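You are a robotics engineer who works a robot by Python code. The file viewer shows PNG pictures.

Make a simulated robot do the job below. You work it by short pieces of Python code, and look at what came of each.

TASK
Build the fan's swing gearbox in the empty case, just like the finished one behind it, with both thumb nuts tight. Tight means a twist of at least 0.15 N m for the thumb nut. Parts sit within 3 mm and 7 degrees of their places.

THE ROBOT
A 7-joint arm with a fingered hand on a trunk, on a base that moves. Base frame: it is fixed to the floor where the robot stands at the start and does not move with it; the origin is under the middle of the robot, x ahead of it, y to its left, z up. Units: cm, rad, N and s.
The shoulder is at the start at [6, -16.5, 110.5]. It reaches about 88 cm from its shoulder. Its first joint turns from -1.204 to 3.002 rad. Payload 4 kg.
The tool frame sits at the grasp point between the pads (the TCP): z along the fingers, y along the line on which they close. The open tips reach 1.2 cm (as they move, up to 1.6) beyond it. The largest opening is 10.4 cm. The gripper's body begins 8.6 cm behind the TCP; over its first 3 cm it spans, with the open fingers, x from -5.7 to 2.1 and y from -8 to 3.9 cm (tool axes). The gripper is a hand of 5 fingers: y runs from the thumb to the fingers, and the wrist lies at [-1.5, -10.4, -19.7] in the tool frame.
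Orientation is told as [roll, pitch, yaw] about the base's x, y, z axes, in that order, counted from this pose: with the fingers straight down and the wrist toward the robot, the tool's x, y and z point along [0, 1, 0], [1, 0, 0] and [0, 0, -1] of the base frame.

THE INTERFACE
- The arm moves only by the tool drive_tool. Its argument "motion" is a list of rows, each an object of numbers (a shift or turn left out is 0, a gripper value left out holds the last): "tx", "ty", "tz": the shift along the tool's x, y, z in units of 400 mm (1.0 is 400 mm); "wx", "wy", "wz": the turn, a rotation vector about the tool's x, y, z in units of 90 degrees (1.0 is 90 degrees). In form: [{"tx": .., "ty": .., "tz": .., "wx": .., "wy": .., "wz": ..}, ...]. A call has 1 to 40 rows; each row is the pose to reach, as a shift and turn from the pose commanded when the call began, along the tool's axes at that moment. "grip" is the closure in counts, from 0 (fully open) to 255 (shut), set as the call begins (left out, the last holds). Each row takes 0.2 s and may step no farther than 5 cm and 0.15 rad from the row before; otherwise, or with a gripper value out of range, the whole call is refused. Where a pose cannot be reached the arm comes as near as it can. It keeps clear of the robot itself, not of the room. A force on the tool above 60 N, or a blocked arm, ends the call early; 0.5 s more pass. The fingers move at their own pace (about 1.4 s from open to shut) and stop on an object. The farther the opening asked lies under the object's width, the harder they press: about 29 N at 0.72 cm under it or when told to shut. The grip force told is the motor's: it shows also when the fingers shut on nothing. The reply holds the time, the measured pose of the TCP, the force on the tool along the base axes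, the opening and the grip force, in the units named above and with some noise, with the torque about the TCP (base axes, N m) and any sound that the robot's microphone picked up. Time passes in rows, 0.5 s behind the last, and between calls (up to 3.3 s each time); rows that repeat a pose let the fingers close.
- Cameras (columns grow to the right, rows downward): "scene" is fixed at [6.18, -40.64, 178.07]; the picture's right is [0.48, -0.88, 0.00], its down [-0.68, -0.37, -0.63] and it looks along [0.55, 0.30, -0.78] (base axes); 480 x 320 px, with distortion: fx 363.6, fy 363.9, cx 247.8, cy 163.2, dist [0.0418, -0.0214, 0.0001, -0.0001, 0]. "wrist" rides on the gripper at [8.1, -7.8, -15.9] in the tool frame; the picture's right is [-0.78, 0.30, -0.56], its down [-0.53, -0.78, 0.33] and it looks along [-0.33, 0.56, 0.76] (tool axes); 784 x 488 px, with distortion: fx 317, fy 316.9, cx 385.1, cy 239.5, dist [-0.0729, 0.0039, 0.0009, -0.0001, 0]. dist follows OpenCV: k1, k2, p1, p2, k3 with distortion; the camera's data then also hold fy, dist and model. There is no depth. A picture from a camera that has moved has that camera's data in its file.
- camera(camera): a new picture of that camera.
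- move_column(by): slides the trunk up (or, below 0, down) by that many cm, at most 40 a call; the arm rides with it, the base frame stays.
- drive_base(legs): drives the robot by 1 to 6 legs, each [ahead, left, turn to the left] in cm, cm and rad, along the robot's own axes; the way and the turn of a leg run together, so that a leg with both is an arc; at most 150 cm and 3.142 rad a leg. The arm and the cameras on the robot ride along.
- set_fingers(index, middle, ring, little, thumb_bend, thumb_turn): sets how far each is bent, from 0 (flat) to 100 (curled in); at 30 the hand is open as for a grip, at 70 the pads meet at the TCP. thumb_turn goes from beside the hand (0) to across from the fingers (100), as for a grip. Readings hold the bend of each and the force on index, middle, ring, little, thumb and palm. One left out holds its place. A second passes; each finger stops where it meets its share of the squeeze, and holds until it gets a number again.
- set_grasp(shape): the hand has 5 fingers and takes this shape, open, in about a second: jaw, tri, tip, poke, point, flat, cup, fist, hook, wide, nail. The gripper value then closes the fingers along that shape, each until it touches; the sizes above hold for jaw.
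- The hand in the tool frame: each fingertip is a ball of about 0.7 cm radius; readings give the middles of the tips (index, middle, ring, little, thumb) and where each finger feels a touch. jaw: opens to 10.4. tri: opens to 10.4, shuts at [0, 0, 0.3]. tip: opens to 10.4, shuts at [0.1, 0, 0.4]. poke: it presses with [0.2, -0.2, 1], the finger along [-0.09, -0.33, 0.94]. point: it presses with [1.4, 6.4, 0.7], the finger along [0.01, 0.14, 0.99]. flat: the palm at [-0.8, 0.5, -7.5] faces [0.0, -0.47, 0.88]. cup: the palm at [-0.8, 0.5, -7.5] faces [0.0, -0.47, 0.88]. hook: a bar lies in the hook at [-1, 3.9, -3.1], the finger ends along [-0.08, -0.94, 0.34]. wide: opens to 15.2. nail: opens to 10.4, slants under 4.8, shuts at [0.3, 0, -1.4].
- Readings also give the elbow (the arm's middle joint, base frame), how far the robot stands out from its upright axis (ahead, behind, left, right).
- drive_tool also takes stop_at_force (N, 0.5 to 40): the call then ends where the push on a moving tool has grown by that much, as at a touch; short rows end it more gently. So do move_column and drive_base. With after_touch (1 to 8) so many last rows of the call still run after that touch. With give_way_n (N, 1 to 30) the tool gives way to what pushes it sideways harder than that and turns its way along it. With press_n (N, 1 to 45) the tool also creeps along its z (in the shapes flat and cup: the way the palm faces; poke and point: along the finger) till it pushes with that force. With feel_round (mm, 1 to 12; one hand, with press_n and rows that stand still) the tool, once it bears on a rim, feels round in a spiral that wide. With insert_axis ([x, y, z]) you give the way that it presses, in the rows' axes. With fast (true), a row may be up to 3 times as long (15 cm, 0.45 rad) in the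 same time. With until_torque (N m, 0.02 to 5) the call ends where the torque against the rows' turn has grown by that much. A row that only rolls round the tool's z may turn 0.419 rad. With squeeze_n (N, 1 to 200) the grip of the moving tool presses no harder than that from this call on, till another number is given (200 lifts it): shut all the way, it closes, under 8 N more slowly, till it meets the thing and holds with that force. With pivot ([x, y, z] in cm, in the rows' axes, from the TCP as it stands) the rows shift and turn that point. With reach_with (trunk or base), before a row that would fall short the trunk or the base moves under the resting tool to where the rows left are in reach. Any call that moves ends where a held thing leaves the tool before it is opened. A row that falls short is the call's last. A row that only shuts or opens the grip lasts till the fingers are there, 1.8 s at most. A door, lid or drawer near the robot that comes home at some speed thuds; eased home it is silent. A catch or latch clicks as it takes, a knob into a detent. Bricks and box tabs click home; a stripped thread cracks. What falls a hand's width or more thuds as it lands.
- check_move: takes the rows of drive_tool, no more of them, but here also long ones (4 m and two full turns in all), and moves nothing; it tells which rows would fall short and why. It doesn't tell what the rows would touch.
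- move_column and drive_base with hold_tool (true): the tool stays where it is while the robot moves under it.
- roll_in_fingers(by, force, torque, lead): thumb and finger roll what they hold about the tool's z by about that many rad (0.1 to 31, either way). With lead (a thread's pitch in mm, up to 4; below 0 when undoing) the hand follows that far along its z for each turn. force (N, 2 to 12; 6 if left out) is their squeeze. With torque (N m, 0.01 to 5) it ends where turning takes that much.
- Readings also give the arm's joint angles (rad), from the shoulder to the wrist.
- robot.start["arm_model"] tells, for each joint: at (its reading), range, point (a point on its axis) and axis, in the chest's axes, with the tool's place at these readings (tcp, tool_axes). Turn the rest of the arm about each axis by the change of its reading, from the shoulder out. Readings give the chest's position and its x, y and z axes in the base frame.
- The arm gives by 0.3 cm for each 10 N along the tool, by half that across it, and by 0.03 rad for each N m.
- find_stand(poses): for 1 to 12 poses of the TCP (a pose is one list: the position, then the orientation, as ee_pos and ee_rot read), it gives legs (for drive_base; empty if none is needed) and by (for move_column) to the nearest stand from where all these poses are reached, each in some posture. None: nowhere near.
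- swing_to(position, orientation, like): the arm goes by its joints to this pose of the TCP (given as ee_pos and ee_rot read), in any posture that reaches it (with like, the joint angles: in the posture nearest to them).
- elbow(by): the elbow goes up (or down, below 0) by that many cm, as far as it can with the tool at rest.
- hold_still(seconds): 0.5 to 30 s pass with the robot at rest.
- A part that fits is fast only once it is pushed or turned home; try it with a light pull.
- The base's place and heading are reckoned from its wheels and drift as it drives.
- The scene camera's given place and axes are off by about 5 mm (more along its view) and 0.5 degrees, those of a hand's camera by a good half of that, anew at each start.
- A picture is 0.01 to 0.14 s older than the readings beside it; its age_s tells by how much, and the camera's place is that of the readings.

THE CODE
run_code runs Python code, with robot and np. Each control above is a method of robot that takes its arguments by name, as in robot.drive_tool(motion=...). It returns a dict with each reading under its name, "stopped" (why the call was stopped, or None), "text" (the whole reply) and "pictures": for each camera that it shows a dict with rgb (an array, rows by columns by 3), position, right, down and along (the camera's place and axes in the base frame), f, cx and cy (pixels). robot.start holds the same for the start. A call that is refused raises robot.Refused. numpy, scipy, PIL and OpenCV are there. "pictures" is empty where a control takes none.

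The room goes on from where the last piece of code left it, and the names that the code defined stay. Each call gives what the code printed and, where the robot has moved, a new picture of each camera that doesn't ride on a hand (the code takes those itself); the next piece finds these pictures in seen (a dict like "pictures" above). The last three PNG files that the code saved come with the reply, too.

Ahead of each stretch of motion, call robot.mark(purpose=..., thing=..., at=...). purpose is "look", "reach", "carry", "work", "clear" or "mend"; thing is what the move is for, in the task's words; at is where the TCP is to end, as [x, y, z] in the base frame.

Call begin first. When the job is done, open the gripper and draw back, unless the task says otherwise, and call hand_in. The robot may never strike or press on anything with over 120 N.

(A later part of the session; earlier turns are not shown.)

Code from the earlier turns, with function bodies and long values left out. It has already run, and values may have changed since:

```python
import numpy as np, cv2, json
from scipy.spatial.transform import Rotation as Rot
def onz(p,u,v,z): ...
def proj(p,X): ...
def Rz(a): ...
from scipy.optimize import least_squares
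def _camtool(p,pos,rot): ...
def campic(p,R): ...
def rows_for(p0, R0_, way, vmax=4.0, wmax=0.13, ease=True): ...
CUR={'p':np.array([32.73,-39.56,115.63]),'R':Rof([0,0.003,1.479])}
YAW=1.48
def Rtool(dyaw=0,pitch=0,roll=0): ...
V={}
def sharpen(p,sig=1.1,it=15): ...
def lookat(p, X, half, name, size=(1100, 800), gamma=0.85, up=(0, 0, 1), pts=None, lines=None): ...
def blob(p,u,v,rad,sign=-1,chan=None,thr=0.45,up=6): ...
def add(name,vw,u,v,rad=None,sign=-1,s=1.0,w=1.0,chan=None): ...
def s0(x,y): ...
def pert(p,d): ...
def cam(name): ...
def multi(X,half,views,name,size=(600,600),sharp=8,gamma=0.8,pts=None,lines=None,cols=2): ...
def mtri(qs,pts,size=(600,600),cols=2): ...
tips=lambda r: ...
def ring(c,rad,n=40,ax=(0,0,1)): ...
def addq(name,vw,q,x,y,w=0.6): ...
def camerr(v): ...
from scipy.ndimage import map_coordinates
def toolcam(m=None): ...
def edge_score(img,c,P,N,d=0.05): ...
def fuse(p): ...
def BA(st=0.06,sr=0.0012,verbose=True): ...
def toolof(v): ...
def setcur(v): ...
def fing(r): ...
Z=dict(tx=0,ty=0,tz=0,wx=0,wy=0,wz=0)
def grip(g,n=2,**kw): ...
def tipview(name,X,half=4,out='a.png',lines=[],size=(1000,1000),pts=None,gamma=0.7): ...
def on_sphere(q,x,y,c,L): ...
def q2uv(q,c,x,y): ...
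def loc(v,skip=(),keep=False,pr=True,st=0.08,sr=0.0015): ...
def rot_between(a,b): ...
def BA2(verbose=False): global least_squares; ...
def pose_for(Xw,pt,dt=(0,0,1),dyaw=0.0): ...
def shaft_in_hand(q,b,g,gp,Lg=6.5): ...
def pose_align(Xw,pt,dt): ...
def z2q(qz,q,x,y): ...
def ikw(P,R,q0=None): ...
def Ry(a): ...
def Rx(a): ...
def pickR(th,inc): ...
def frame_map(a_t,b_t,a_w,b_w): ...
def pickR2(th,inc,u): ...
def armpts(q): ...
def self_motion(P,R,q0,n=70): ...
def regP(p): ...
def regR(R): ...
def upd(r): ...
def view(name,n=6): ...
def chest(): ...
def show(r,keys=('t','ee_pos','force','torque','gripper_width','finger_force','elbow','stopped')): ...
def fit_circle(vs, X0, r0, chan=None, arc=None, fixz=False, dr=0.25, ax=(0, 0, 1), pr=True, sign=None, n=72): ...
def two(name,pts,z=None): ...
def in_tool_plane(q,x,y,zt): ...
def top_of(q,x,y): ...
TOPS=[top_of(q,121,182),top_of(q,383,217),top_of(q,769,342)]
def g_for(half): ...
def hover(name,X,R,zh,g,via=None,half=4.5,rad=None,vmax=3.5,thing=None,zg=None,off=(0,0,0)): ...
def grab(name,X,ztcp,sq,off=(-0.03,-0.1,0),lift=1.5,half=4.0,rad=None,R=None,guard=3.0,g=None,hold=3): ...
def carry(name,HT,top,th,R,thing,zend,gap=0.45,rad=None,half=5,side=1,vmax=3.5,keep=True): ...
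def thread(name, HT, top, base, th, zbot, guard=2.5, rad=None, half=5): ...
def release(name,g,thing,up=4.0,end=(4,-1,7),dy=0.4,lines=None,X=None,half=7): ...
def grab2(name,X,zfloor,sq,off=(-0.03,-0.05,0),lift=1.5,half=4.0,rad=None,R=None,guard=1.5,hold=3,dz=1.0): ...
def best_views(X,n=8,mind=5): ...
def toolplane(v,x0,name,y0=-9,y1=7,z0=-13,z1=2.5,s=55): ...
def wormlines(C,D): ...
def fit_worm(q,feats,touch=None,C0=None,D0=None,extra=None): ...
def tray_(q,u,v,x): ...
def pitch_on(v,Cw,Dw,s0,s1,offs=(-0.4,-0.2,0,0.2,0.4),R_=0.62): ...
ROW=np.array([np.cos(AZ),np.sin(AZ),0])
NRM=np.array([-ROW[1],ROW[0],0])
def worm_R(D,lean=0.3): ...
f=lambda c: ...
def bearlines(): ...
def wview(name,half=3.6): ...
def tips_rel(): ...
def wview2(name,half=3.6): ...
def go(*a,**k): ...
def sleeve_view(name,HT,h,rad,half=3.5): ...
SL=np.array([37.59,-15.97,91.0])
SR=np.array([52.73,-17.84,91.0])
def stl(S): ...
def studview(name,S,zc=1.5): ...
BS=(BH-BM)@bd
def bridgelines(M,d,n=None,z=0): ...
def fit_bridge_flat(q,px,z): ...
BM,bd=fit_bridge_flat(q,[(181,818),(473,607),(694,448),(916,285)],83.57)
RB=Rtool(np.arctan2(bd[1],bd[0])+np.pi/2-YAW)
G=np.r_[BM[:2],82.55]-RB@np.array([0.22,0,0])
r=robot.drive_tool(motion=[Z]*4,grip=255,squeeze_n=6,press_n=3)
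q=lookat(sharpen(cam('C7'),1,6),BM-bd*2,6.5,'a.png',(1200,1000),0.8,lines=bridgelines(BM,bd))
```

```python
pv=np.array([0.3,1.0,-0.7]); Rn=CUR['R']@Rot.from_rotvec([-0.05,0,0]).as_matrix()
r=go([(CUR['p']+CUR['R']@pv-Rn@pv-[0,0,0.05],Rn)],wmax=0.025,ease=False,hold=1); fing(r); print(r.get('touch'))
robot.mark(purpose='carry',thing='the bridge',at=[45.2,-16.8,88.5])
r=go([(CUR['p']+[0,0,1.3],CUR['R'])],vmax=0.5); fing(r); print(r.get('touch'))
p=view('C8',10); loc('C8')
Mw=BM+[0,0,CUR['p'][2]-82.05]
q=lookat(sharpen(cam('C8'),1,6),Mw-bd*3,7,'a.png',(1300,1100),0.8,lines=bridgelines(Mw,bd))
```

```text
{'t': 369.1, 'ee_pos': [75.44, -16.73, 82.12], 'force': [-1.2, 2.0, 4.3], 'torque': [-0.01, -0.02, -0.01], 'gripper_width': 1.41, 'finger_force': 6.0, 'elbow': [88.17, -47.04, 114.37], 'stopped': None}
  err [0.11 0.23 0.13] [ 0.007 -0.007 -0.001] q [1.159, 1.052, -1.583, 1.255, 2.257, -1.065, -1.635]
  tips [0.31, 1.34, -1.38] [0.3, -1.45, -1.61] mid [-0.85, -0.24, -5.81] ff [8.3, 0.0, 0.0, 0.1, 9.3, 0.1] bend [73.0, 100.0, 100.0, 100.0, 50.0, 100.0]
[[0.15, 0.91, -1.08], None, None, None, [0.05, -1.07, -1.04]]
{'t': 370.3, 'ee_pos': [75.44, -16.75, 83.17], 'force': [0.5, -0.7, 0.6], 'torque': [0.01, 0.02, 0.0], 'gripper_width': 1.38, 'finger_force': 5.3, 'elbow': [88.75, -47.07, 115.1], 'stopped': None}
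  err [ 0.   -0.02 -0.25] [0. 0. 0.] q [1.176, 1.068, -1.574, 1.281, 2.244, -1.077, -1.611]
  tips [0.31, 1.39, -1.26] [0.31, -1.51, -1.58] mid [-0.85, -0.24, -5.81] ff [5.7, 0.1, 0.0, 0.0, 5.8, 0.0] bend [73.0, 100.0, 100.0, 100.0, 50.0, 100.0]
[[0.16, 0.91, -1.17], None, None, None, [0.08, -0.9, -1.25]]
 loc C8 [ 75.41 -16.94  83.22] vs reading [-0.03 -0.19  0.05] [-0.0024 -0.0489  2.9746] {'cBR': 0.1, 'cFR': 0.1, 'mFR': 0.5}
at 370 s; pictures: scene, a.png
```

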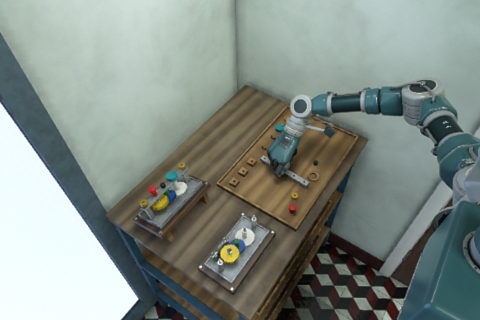

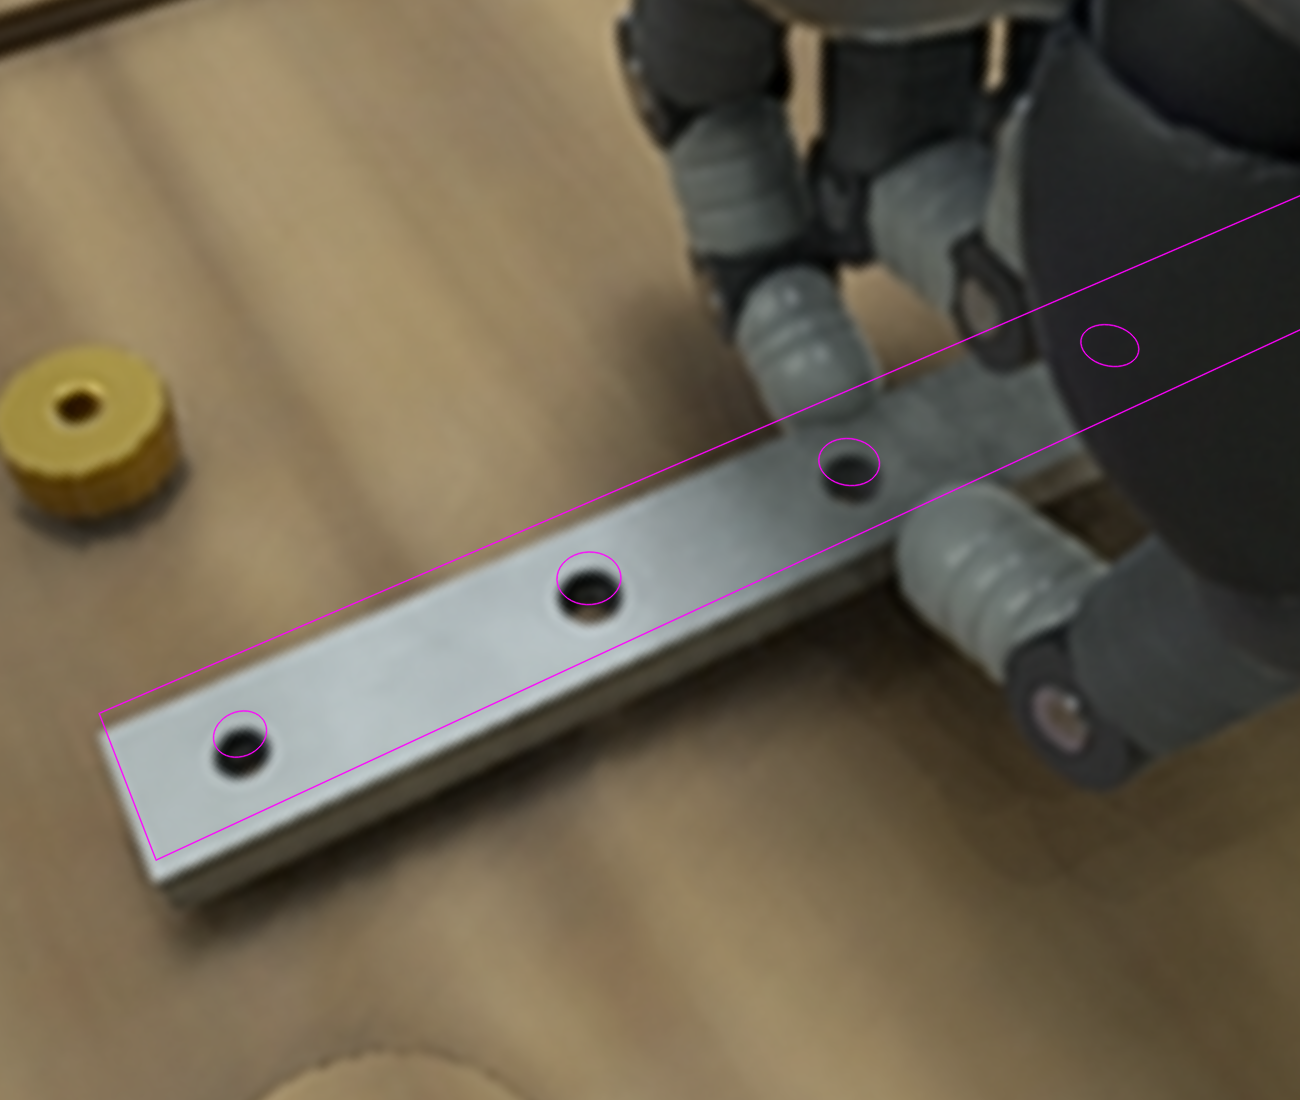

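```python
BSH=dict(w=0.92,e=8.83,rs=0.255,rb=0.335)
def bridge_samples(sh,smax=-1.3,holes=(0,1,2),extra=None):
    P=[];N=[];T=[]
    for s in np.arange(-8.5,smax,0.15):
        P+= [[s,sh['w'],0],[s,-sh['w'],0]]; N+=[[0,1,0],[0,-1,0]]; T+=['w','w']
    for b in np.arange(-0.65,0.66,0.1): P.append([-sh['e'],b,0]); N.append([-1,0,0]); T.append('e')
    for i in holes:
        k='rs' if i in(0,4) else 'rb'
        for t in np.linspace(0,2*np.pi,20,endpoint=False):
            n=np.array([np.cos(t),np.sin(t),0]); P.append(np.array([BS[i],0,0])+n*sh[k]); N.append(-n); T.append(k)
    return np.array(P,float),np.array(N,float),np.array(T)
def fit_bridge(v,M0,Rb0,free_shape=False,fix=None,holes=(0,1,2),smax=-1.3,pr=True,rng0=0.3,prior=None):
    c=cam(v); g=np.asarray(V[v]['rgb'],np.float32)[...,2]; M=np.array(M0,float); Rb=Rb0.copy(); sh=dict(BSH); keys=list(sh)
    for it,rg in enumerate([rng0,0.18,0.12,0.1]):
        P,N,T=bridge_samples(sh,smax,holes); ss=np.linspace(-rg,rg,41)
        Q=M+(P[:,None,:]+N[:,None,:]*ss[None,:,None])@Rb.T; uv=proj(c,Q.reshape(-1,3))
        I=map_coordinates(g,[uv[:,1],uv[:,0]],order=3,mode='nearest').reshape(len(P),-1); Dg=-np.gradient(I,axis=1)/(ss[1]-ss[0])
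        k=Dg.argmax(1); ok=(k>0)&(k<40)&(Dg.max(1)>120); kk=np.clip(k,1,39); ii=np.arange(len(P))
        den=Dg[ii,kk-1]-2*Dg[ii,kk]+Dg[ii,kk+1]; off=ss[kk]+(ss[1]-ss[0])*0.5*(Dg[ii,kk-1]-Dg[ii,kk+1])/np.where(np.abs(den)>1e-6,den,-1)
        E=(M+(P+N*off[:,None])@Rb.T)[ok]; o=np.array(c['position']); rays=E-o; Pk,Nk,Tk=P[ok],N[ok],T[ok]; sh0=dict(sh)
        def un(x): return M+x[:3],Rb@Rot.from_rotvec(x[3:6]).as_matrix()
        def res(x):
            m,Rr=un(x); t=((m-o)@Rr[:,2])/(rays@Rr[:,2]); L=(o+rays*t[:,None]-m)@Rr
            ds=sum((Tk==kx)*x[6+j]*(1 if kx in('w','e') else -1) for j,kx in enumerate(keys))
            e=(((L-Pk)*Nk).sum(1)-ds)/0.015
            ex=list(x[6:]/(0.05 if free_shape else 0.006))
            if fix is not None: ex+=[(m[2]-fix)/0.003,Rr[2,0]/0.0005,Rr[2,1]/0.0005]
            if prior: ex+=prior(m,Rr)
            return np.r_[e,ex]
        s=least_squares(res,np.zeros(10),loss='cauchy',f_scale=2.0,x_scale=[.1]*3+[.01]*3+[.01]*4); M,Rb=un(s.x)
        if free_shape: sh={kx:sh0[kx]+s.x[6+j] for j,kx in enumerate(keys)}
    sd=np.sqrt(np.diag(np.linalg.inv(s.jac.T@s.jac)))
    if pr: print(v,'M',np.round(M,3),'az %.4f tilt %.4f roll %.4f'%(np.arctan2(Rb[1,0],Rb[0,0]),Rb[2,0],Rb[2,1]),'n',ok.sum(),'med %.3f'%(np.median(np.abs(s.fun))*0.015),'sd',np.round(sd[:6],3),{k:round(x,3) for k,x in sh.items()} if free_shape else '')
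    return M,Rb,sh
Rb0=Rz(np.arctan2(bd[1],bd[0]))
shs=[fit_bridge(v,BM,Rb0,True,fix=83.57)[2] for v in('C5','C6')]
shs.append(fit_bridge('C1',[75.297,-16.93,83.57],Rz(1.3562),True,fix=83.57)[2])
BSH={k:float(np.mean([s_[k] for s_ in shs])) for k in BSH}
for v in('C5','C6'): fit_bridge(v,BM,Rb0)
fit_bridge('C1',[75.297,-16.93,83.57],Rz(1.3562))
Mb,Rbb,_=fit_bridge('C8',Mw+np.array([0.07,-0.1,-0.1]),Rb0)
print(CUR['R'].T@(Mb-CUR['p']),np.round(CUR['R'].T@Rbb,3))
```

```text
C5 M [ 75.313 -17.18   83.569] az 1.4065 tilt 0.0000 roll -0.0000 n 170 med 0.004 sd [0.003 0.003 0.003 0.    0.    0.001] {'w': np.float64(0.923), 'e': np.float64(8.84), 'rs': np.float64(0.252), 'rb': np.float64(0.314)}
C6 M [ 75.301 -17.139  83.567] az 1.4091 tilt 0.0001 roll 0.0000 n 170 med 0.003 sd [0.004 0.003 0.004 0.    0.001 0.001] {'w': np.float64(0.919), 'e': np.float64(8.837), 'rs': np.float64(0.257), 'rb': np.float64(0.321)}
C1 M [ 75.318 -16.944  83.57 ] az 1.3544 tilt 0.0001 roll -0.0000 n 170 med 0.003 sd [0.003 0.003 0.003 0.    0.001 0.001] {'w': np.float64(0.926), 'e': np.float64(8.86), 'rs': np.float64(0.252), 'rb': np.float64(0.317)}
C5 M [ 75.298 -17.169  83.527] az 1.4064 tilt 0.0001 roll 0.0031 n 170 med 0.003 sd [0.007 0.005 0.017 0.015 0.006 0.002] 
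C6 M [ 75.279 -17.124  83.523] az 1.4087 tilt 0.0009 roll 0.0036 n 170 med 0.003 sd [0.007 0.005 0.013 0.012 0.005 0.003] 
C1 M [ 75.321 -16.947  83.579] az 1.3531 tilt 0.0030 roll 0.0043 n 170 med 0.003 sd [0.007 0.006 0.017 0.014 0.006 0.003] 
C8 M [ 75.474 -17.257  84.652] az 1.3974 tilt 0.0125 roll 0.0026 n 170 med 0.003 sd [0.009 0.005 0.014 0.01  0.005 0.003] 
[ 0.29999054 -0.04177267 -1.43984461] [[-1.    -0.006  0.01 ]
 [-0.006  0.999  0.046]
 [-0.01   0.046 -0.999]]
at 370 s; pictures: none, as the robot has not moved
```

```python
BT={}
def set_bt(Mb,Rbb): BT['M']=CUR['R'].T@(Mb-CUR['p']); BT['R']=CUR['R'].T@Rbb
set_bt(Mb,Rbb)
PM=(SL+SR)/2; PAZ=np.arctan2((SR-SL)[1],(SR-SL)[0]); print(PM,PAZ)
def fb(M,az=None,tilt=0.0):
    Rw=Rz(PAZ if az is None else az)@Ry(-tilt); R=Rw@BT['R'].T; return np.array(M,float)-R@BT['M'],R
r=go([fb([74,-17.2,88.5],1.39),fb([64,-17,93.6],0.9),fb([48,-16.9,94.0],PAZ+0.05),fb([PM[0],PM[1],93.3]),fb([PM[0],PM[1],92.4])],vmax=2.2,wmax=0.09); fing(r); print(r.get('touch'))
def bview(name,half=6.5,at=-3.0):
    p=view(name,12); loc(name)
    Mb,Rbb,_=fit_bridge(name,CUR['p']+CUR['R']@BT['M'],CUR['R']@BT['R']); set_bt(Mb,Rbb); print(' in hand',np.round(BT['M'],2))
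    for i,(nm,Pn) in enumerate(zip(['SL','s1','s2','s3','SR'],[SL]+list(TOPS)+[SR])):
        h=Mb+Rbb@np.array([BS[i],0,-0.78]); e=h-Pn; print('  ',nm,'along %.2f normal %.2f under z %.2f'%(e@ROW,e@NRM,h[2]))
    q=lookat(sharpen(cam(name),1,6),Mb+Rbb[:,0]*at,half,'a.png',(1400,1000),0.8,lines=bridgelines(Mb,Rbb[:,0],Rbb[:,1])); return q,Mb,Rbb
q,Mb,Rbb=bview('D1')
```

```text
[ 45.16  -16.905  91.   ] -0.1228914619710697
{'t': 375.0, 'ee_pos': [45.52, -16.85, 90.96], 'force': [0.5, 0.2, -0.4], 'torque': [0.0, 0.0, -0.02], 'gripper_width': 1.33, 'finger_force': 5.7, 'elbow': [77.35, -34.26, 113.14], 'stopped': None}
  err [ 0.06 -0.02 -0.  ] [-0.001  0.008  0.008] q [1.269, 0.559, -1.635, 2.087, 0.543, -1.504, 1.616]
  tips [0.35, 1.41, -1.34] [0.31, -1.51, -1.58] mid [-0.85, -0.24, -5.81] ff [5.7, 0.0, 0.0, 0.0, 5.6, 0.0] bend [73.0, 100.0, 100.0, 100.0, 50.0, 100.0]
[[0.02, 0.82, -1.14], None, None, None, [0.25, -0.98, -1.37]]
 loc D1 [ 45.44 -16.85  90.99] vs reading [-0.08 -0.    0.03] [ 0.0175 -0.0444  1.4611] {'cFL': 0.0, 'cFR': 0.1, 'mFL': 0.0}
D1 M [ 45.147 -16.977  92.384] az -0.1252 tilt 0.0008 roll 0.0152 n 163 med 0.003 sd [0.004 0.009 0.015 0.012 0.005 0.003] 
 in hand [ 0.3  -0.1  -1.39]
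   SL along -0.02 normal -0.04 under z 91.60
   s1 along -0.06 normal -0.08 under z 91.60
   s2 along -0.04 normal -0.09 under z 91.60
   s3 along -0.07 normal -0.13 under z 91.61
   SR along 0.01 normal -0.08 under z 91.61
at 375 s; pictures: scene, a.png
```

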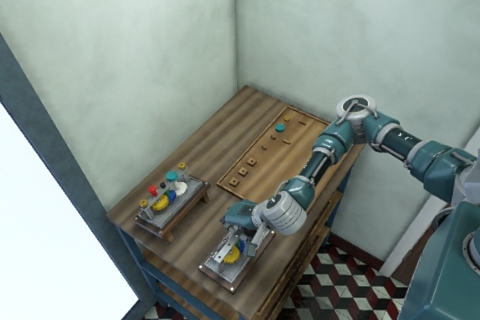

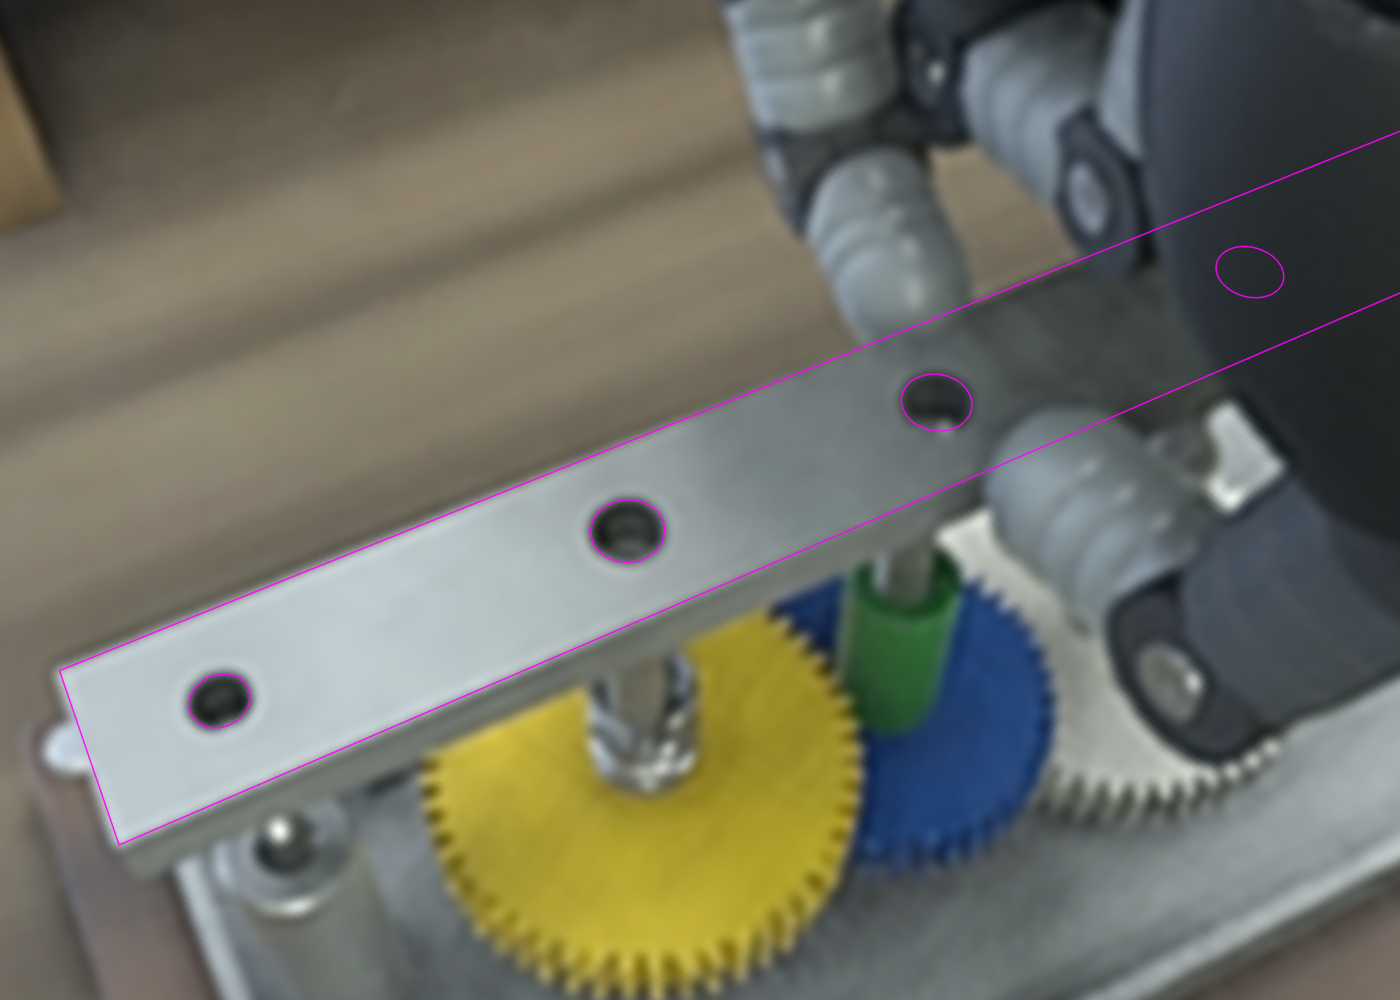

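```python
robot.mark(purpose='work',thing='the bridge',at=[45.5,-16.8,88.6])
Mt=PM+NRM*0.04+ROW*0.02
def fz(z,M=None,**k): 
    M=Mt if M is None else M; return fb([M[0],M[1],z+0.78],**k)
r=go([fz(91.5),fz(90.85)],vmax=0.12,ease=False,stop_at_force=2.8); fing(r); print(r.get('touch'))
q,Mb,Rbb=bview('D2')
```

```text
{'t': 376.9, 'ee_pos': [45.57, -16.65, 90.35], 'force': [-1.2, -1.1, -0.3], 'torque': [0.0, -0.02, -0.02], 'gripper_width': 1.33, 'finger_force': 5.7, 'elbow': [77.0, -34.06, 113.51], 'stopped': None}
  err [0.09 0.11 0.12] [ 0.007 -0.005 -0.004] q [1.281, 0.557, -1.656, 2.073, 0.553, -1.487, 1.621]
  tips [0.29, 1.33, -1.42] [0.31, -1.51, -1.58] mid [-0.85, -0.24, -5.81] ff [5.5, 0.0, 0.0, 0.0, 5.7, 0.1] bend [73.0, 100.0, 100.0, 100.0, 50.0, 100.0]
[[0.1, 0.78, -1.09], None, None, None, [0.25, -0.88, -1.26]]
 loc D2 [ 45.54 -16.7   90.31] vs reading [-0.03 -0.05 -0.04] [ 0.0132 -0.0359  1.4617] {'cFL': 0.0, 'cFR': 0.1, 'mFL': 0.1}
D2 M [ 45.242 -16.82   91.7  ] az -0.1231 tilt 0.0095 roll 0.0139 n 153 med 0.004 sd [0.005 0.009 0.016 0.014 0.005 0.003] 
 in hand [ 0.31 -0.1  -1.39]
   SL along 0.06 normal 0.11 under z 90.85
   s1 along 0.02 normal 0.08 under z 90.88
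   s2 along 0.04 normal 0.08 under z 90.92
   s3 along 0.01 normal 0.05 under z 90.95
   SR along 0.09 normal 0.10 under z 90.99
at 377 s; pictures: scene, a.png
```

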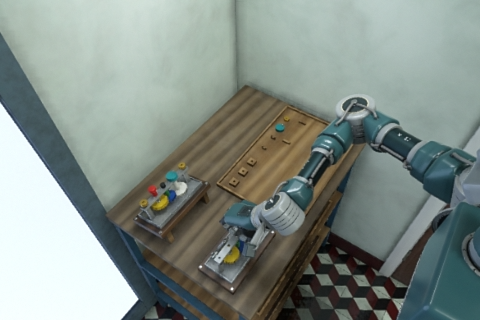

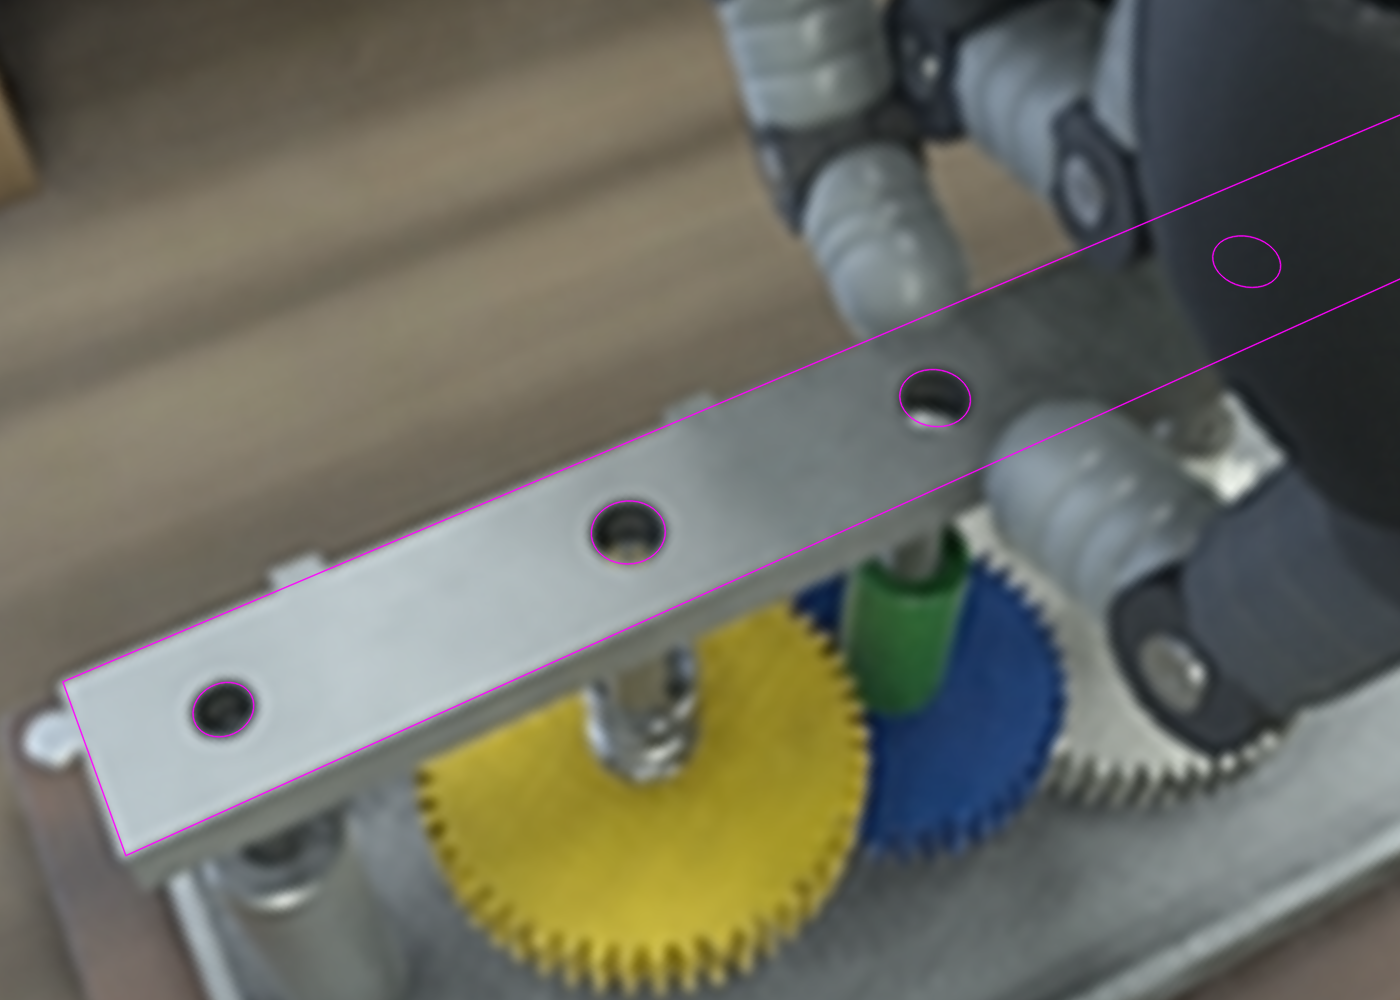

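```python
pA=CUR['p'].copy(); sh=-ROW*0.055-NRM*0.07
r=go([(pA+sh+[0,0,-0.03],CUR['R']),(pA+sh+[0,0,-0.7],CUR['R'])],vmax=0.1,ease=False,stop_at_force=2.8); fing(r); print(r.get('touch'))
q,Mb,Rbb=bview('D3')
```

```text
{'t': 378.7, 'ee_pos': [45.44, -16.83, 89.57], 'force': [-0.3, 0.5, -1.1], 'torque': [0.0, 0.0, 0.0], 'gripper_width': 1.33, 'finger_force': 6.2, 'elbow': [77.15, -33.96, 112.73], 'stopped': None}
  err [-0.04 -0.07 -0.04] [ 0.001  0.001 -0.002] q [1.267, 0.553, -1.663, 2.066, 0.534, -1.482, 1.627]
  tips [0.29, 1.33, -1.42] [0.1, -1.52, -1.54] mid [-0.85, -0.24, -5.81] ff [6.0, 0.0, 0.1, 0.1, 5.9, 0.0] bend [73.0, 100.0, 100.0, 100.0, 50.0, 100.0]
[[0.14, 0.79, -1.07], None, None, None, [0.13, -0.96, -1.26]]
 loc D3 [ 45.43 -16.77  89.63] vs reading [-0.01  0.06  0.06] [ 0.0126 -0.0365  1.462 ] {'cFL': 0.2, 'cFR': 0.2, 'mFL': 0.3}
D3 M [ 45.182 -16.906  90.989] az -0.1206 tilt 0.0028 roll 0.1038 n 158 med 0.005 sd [0.005 0.009 0.016 0.032 0.005 0.002] 
 in hand [ 0.25 -0.11 -1.36]
   SL along 0.01 normal 0.07 under z 90.19
   s1 along -0.03 normal 0.05 under z 90.20
   s2 along -0.02 normal 0.06 under z 90.21
   s3 along -0.04 normal 0.03 under z 90.22
   SR along 0.04 normal 0.10 under z 90.23
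at 379 s; pictures: scene, a.png
```

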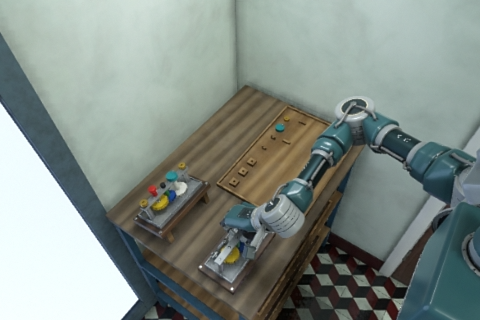

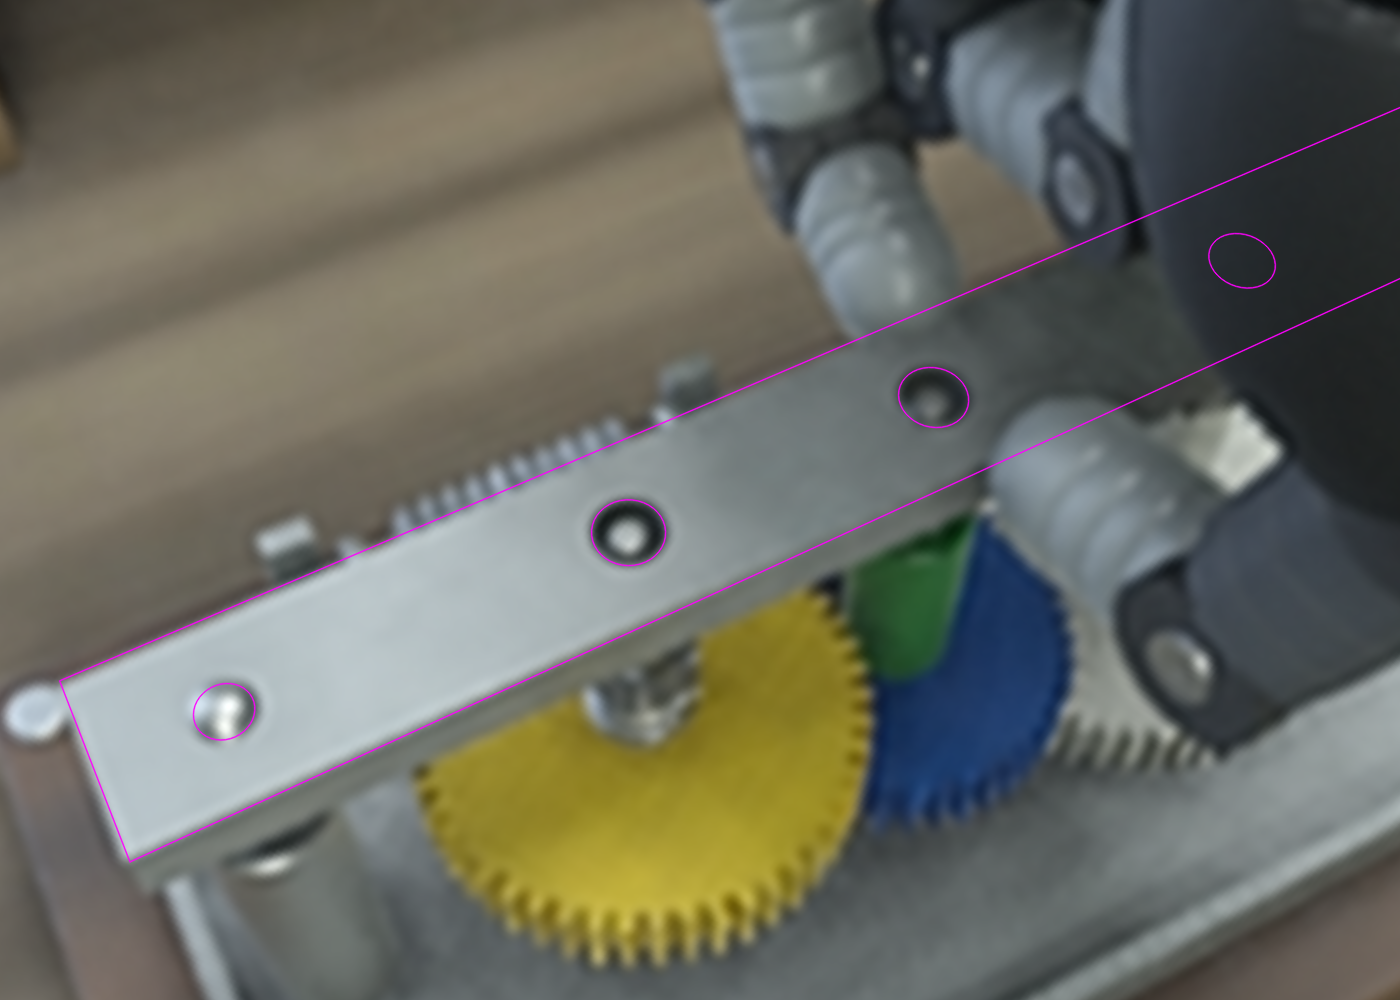

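```python
pA=CUR['p'].copy()
r=go([(pA+[0,0,-1.2],CUR['R'])],vmax=0.17,ease=False,stop_at_force=3.0); fing(r); print(r.get('touch'))
q,Mb,Rbb=bview('D4')
```

```text
{'t': 380.5, 'ee_pos': [45.46, -16.72, 88.55], 'force': [-0.9, -0.4, 2.4], 'torque': [0.02, 0.02, -0.03], 'gripper_width': 1.32, 'finger_force': 6.2, 'elbow': [77.02, -34.1, 112.31], 'stopped': None}
  err [0.03 0.05 0.12] [ 0.001  0.001 -0.002] q [1.246, 0.552, -1.672, 2.051, 0.51, -1.466, 1.63]
  tips [0.38, 1.44, -1.42] [0.1, -1.52, -1.54] mid [-0.85, -0.24, -5.81] ff [6.8, 0.0, 0.0, 0.0, 7.2, 0.1] bend [73.0, 100.0, 100.0, 100.0, 50.0, 100.0]
[[0.06, 0.78, -1.1], None, None, None, [0.0, -0.99, -1.06]]
 loc D4 [ 45.47 -16.76  88.57] vs reading [ 0.01 -0.04  0.02] [ 0.0142 -0.036   1.4606] {'cFL': 0.1, 'cFR': 0.1, 'mFL': 0.1}
D4 M [ 45.165 -17.128  90.379] az -0.1555 tilt 0.0560 roll 0.2333 n 85 med 0.006 sd [0.013 0.031 0.055 0.046 0.011 0.004] 
 in hand [ 0.28 -0.33 -1.82]
   SL along 0.08 normal 0.21 under z 89.19
   s1 along 0.03 normal 0.06 under z 89.41
   s2 along 0.04 normal -0.05 under z 89.60
   s3 along 0.01 normal -0.20 under z 89.80
   SR along 0.08 normal -0.29 under z 90.05
at 381 s; pictures: scene, a.png
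```

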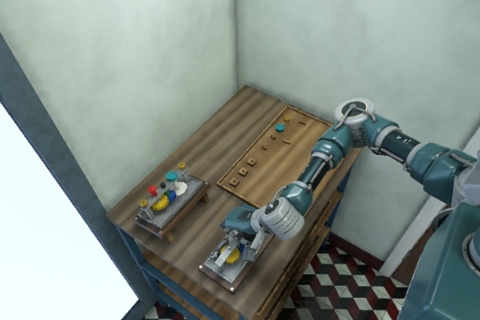

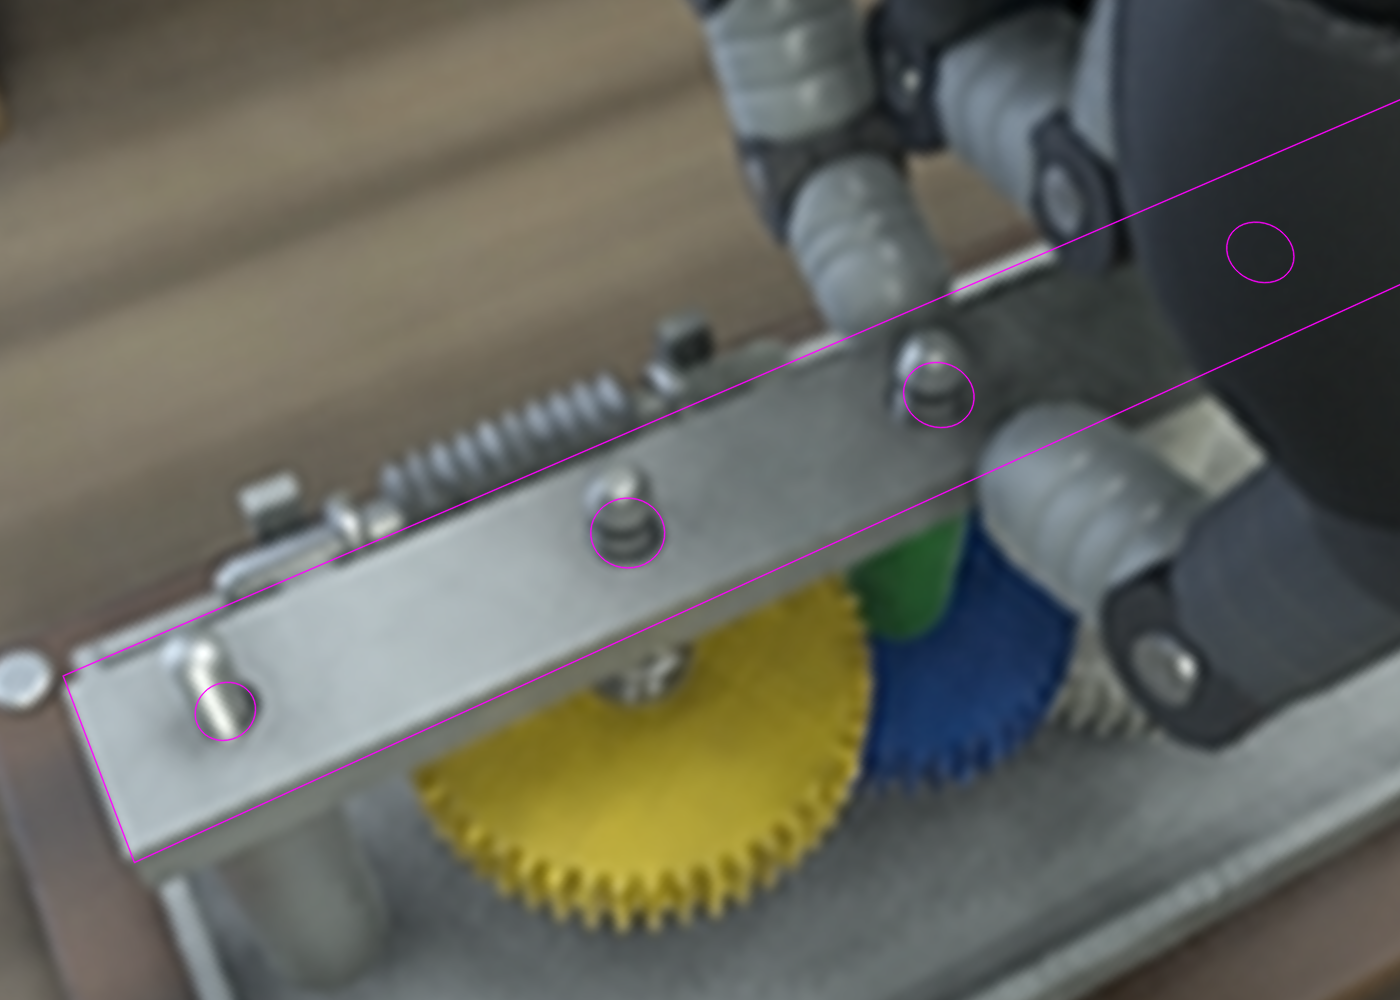

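```python
q=release('D5',int(255*(1-2.7/10.4)),'the bridge',up=4.0,end=(7,-1,7.0),dy=0.3,X=np.array([45.2,-16.9,89]),half=10,lines=bridgelines(np.r_[PM[:2],89.93],ROW))
```

```text
{'gripper_width': 2.64, 'force': [1.3, 0.3, -0.1], 'stopped': None}
{'t': 384.4, 'ee_pos': [52.6, -17.62, 95.39], 'force': [-0.4, -0.3, 0.2], 'torque': [0.04, 0.02, -0.01], 'gripper_width': 2.64, 'finger_force': 0.0, 'elbow': [85.31, -40.74, 117.66], 'stopped': None}
  err [ 0.13  0.14 -0.18] [-0.006 -0.001 -0.001] q [1.382, 0.874, -1.593, 2.182, 0.796, -1.194, 1.147]
 loc D5 [ 52.47 -17.73  95.37] vs reading [-0.13 -0.11 -0.02] [0.0015 0.0064 1.7797] {'cFL': 0.1, 'cFR': 0.1}
at 384 s; pictures: scene, a.png
```

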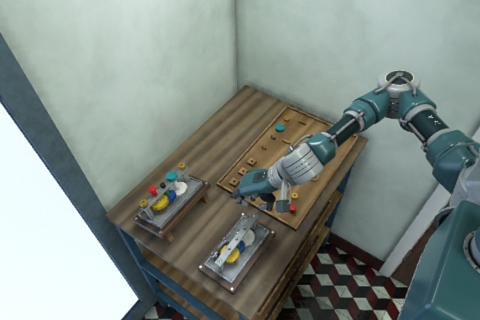

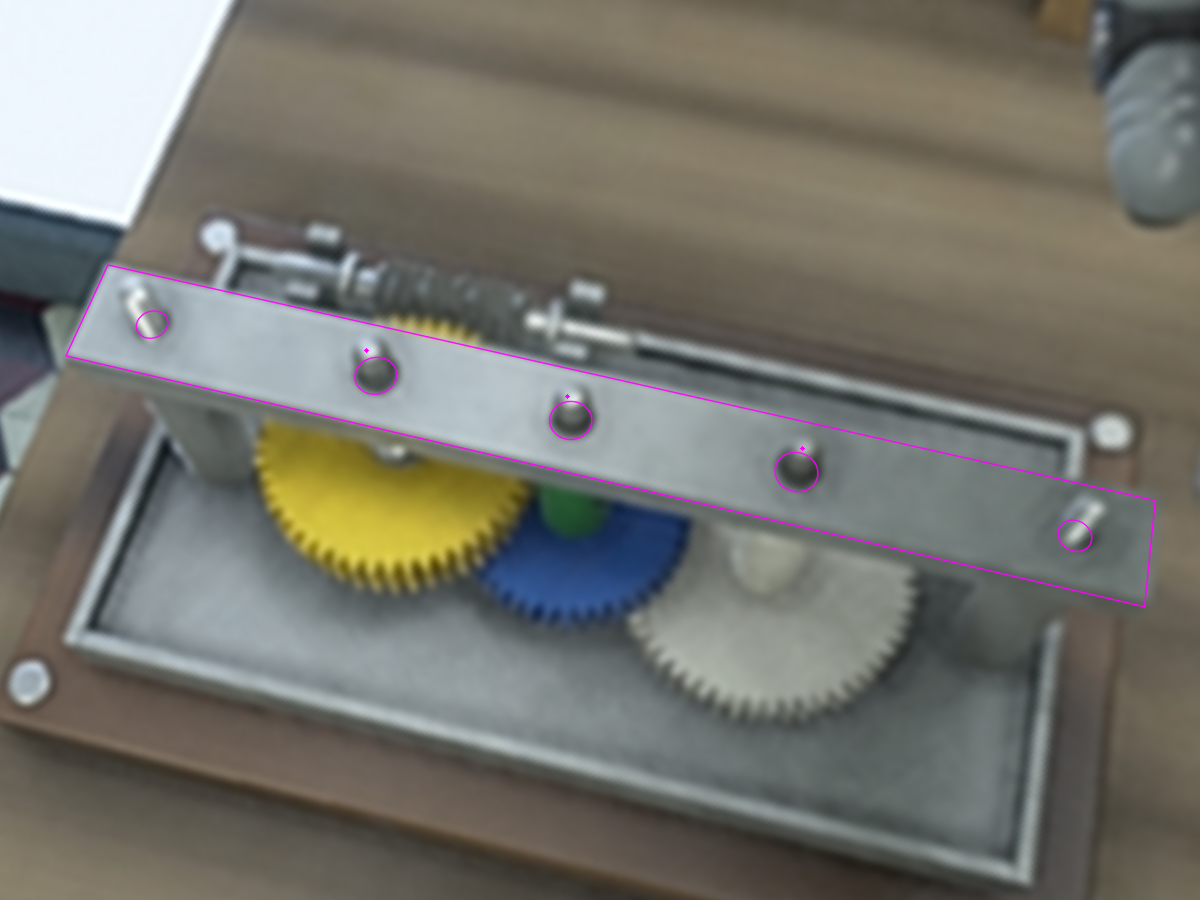

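```python
NB=np.array([68.57,-23.83,83.8]); bv=best_views(NB,40); print(bv)
qs=multi(NB,2.2,['C1','C5','C8','A1','U5','X1'],'a.png',size=(500,500),sharp=8,cols=3,pts=[NB])
bv=best_views([47,8,96],40); print(bv)
qm=multi([47,8,96],10,[bv[0][1],'D1','U5','H10'],'b.png',size=(900,600),sharp=6,cols=2)
```

```text
[(18.8, 'C6'), (19.0, 'C7'), (20.0, 'C8'), (20.2, 'C2'), (20.2, 'C3'), (20.5, 'C4'), (21.3, 'A2'), (21.4, 'C1'), (21.4, 'C5'), (21.7, 'N2'), (21.9, 'A1'), (22.6, 'N1'), (27.3, 'L1'), (38.2, 'D2'), (38.6, 'D1'), (39.4, 'H3'), (39.4, 'H5'), (39.5, 'H4'), (39.7, 'H11'), (39.7, 'H2'), (39.7, 'H2b'), (39.7, 'H6'), (40.1, 'H1'), (42.9, 'A')]
[(30.4, 'B'), (32.7, 'J1'), (34.4, 'D4'), (34.7, 'D3'), (34.8, 'D2'), (35.2, 'D1'), (35.2, 'H2'), (35.2, 'H2b'), (35.2, 'H5'), (35.3, 'H4'), (35.3, 'H6'), (35.4, 'H3'), (35.6, 'Z5'), (35.8, 'H11'), (36.0, 'H1'), (36.0, 'V4'), (36.1, 'H10'), (36.1, 'H9'), (36.3, 'H7'), (36.3, 'H8'), (36.4, 'I5'), (36.4, 'I6'), (36.5, 'N4'), (36.6, 'I3'), (36.6, 'I4'), (36.7, 'B5'), (36.7, 'X4'), (36.8, 'P2'), (36.8, 'R2'), (36.9, 'L6'), (36.9, 'Y4'), (37.1, 'V5'), (37.4, 'L5'), (37.4, 'N3'), (37.4, 'X5'), (37.4, 'Y5'), (37.5, 'R3'), (37.6, 'V3'), (37.7, 'A8'), (37.7, 'D5')]
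at 384 s; pictures: a.png, b.png
```

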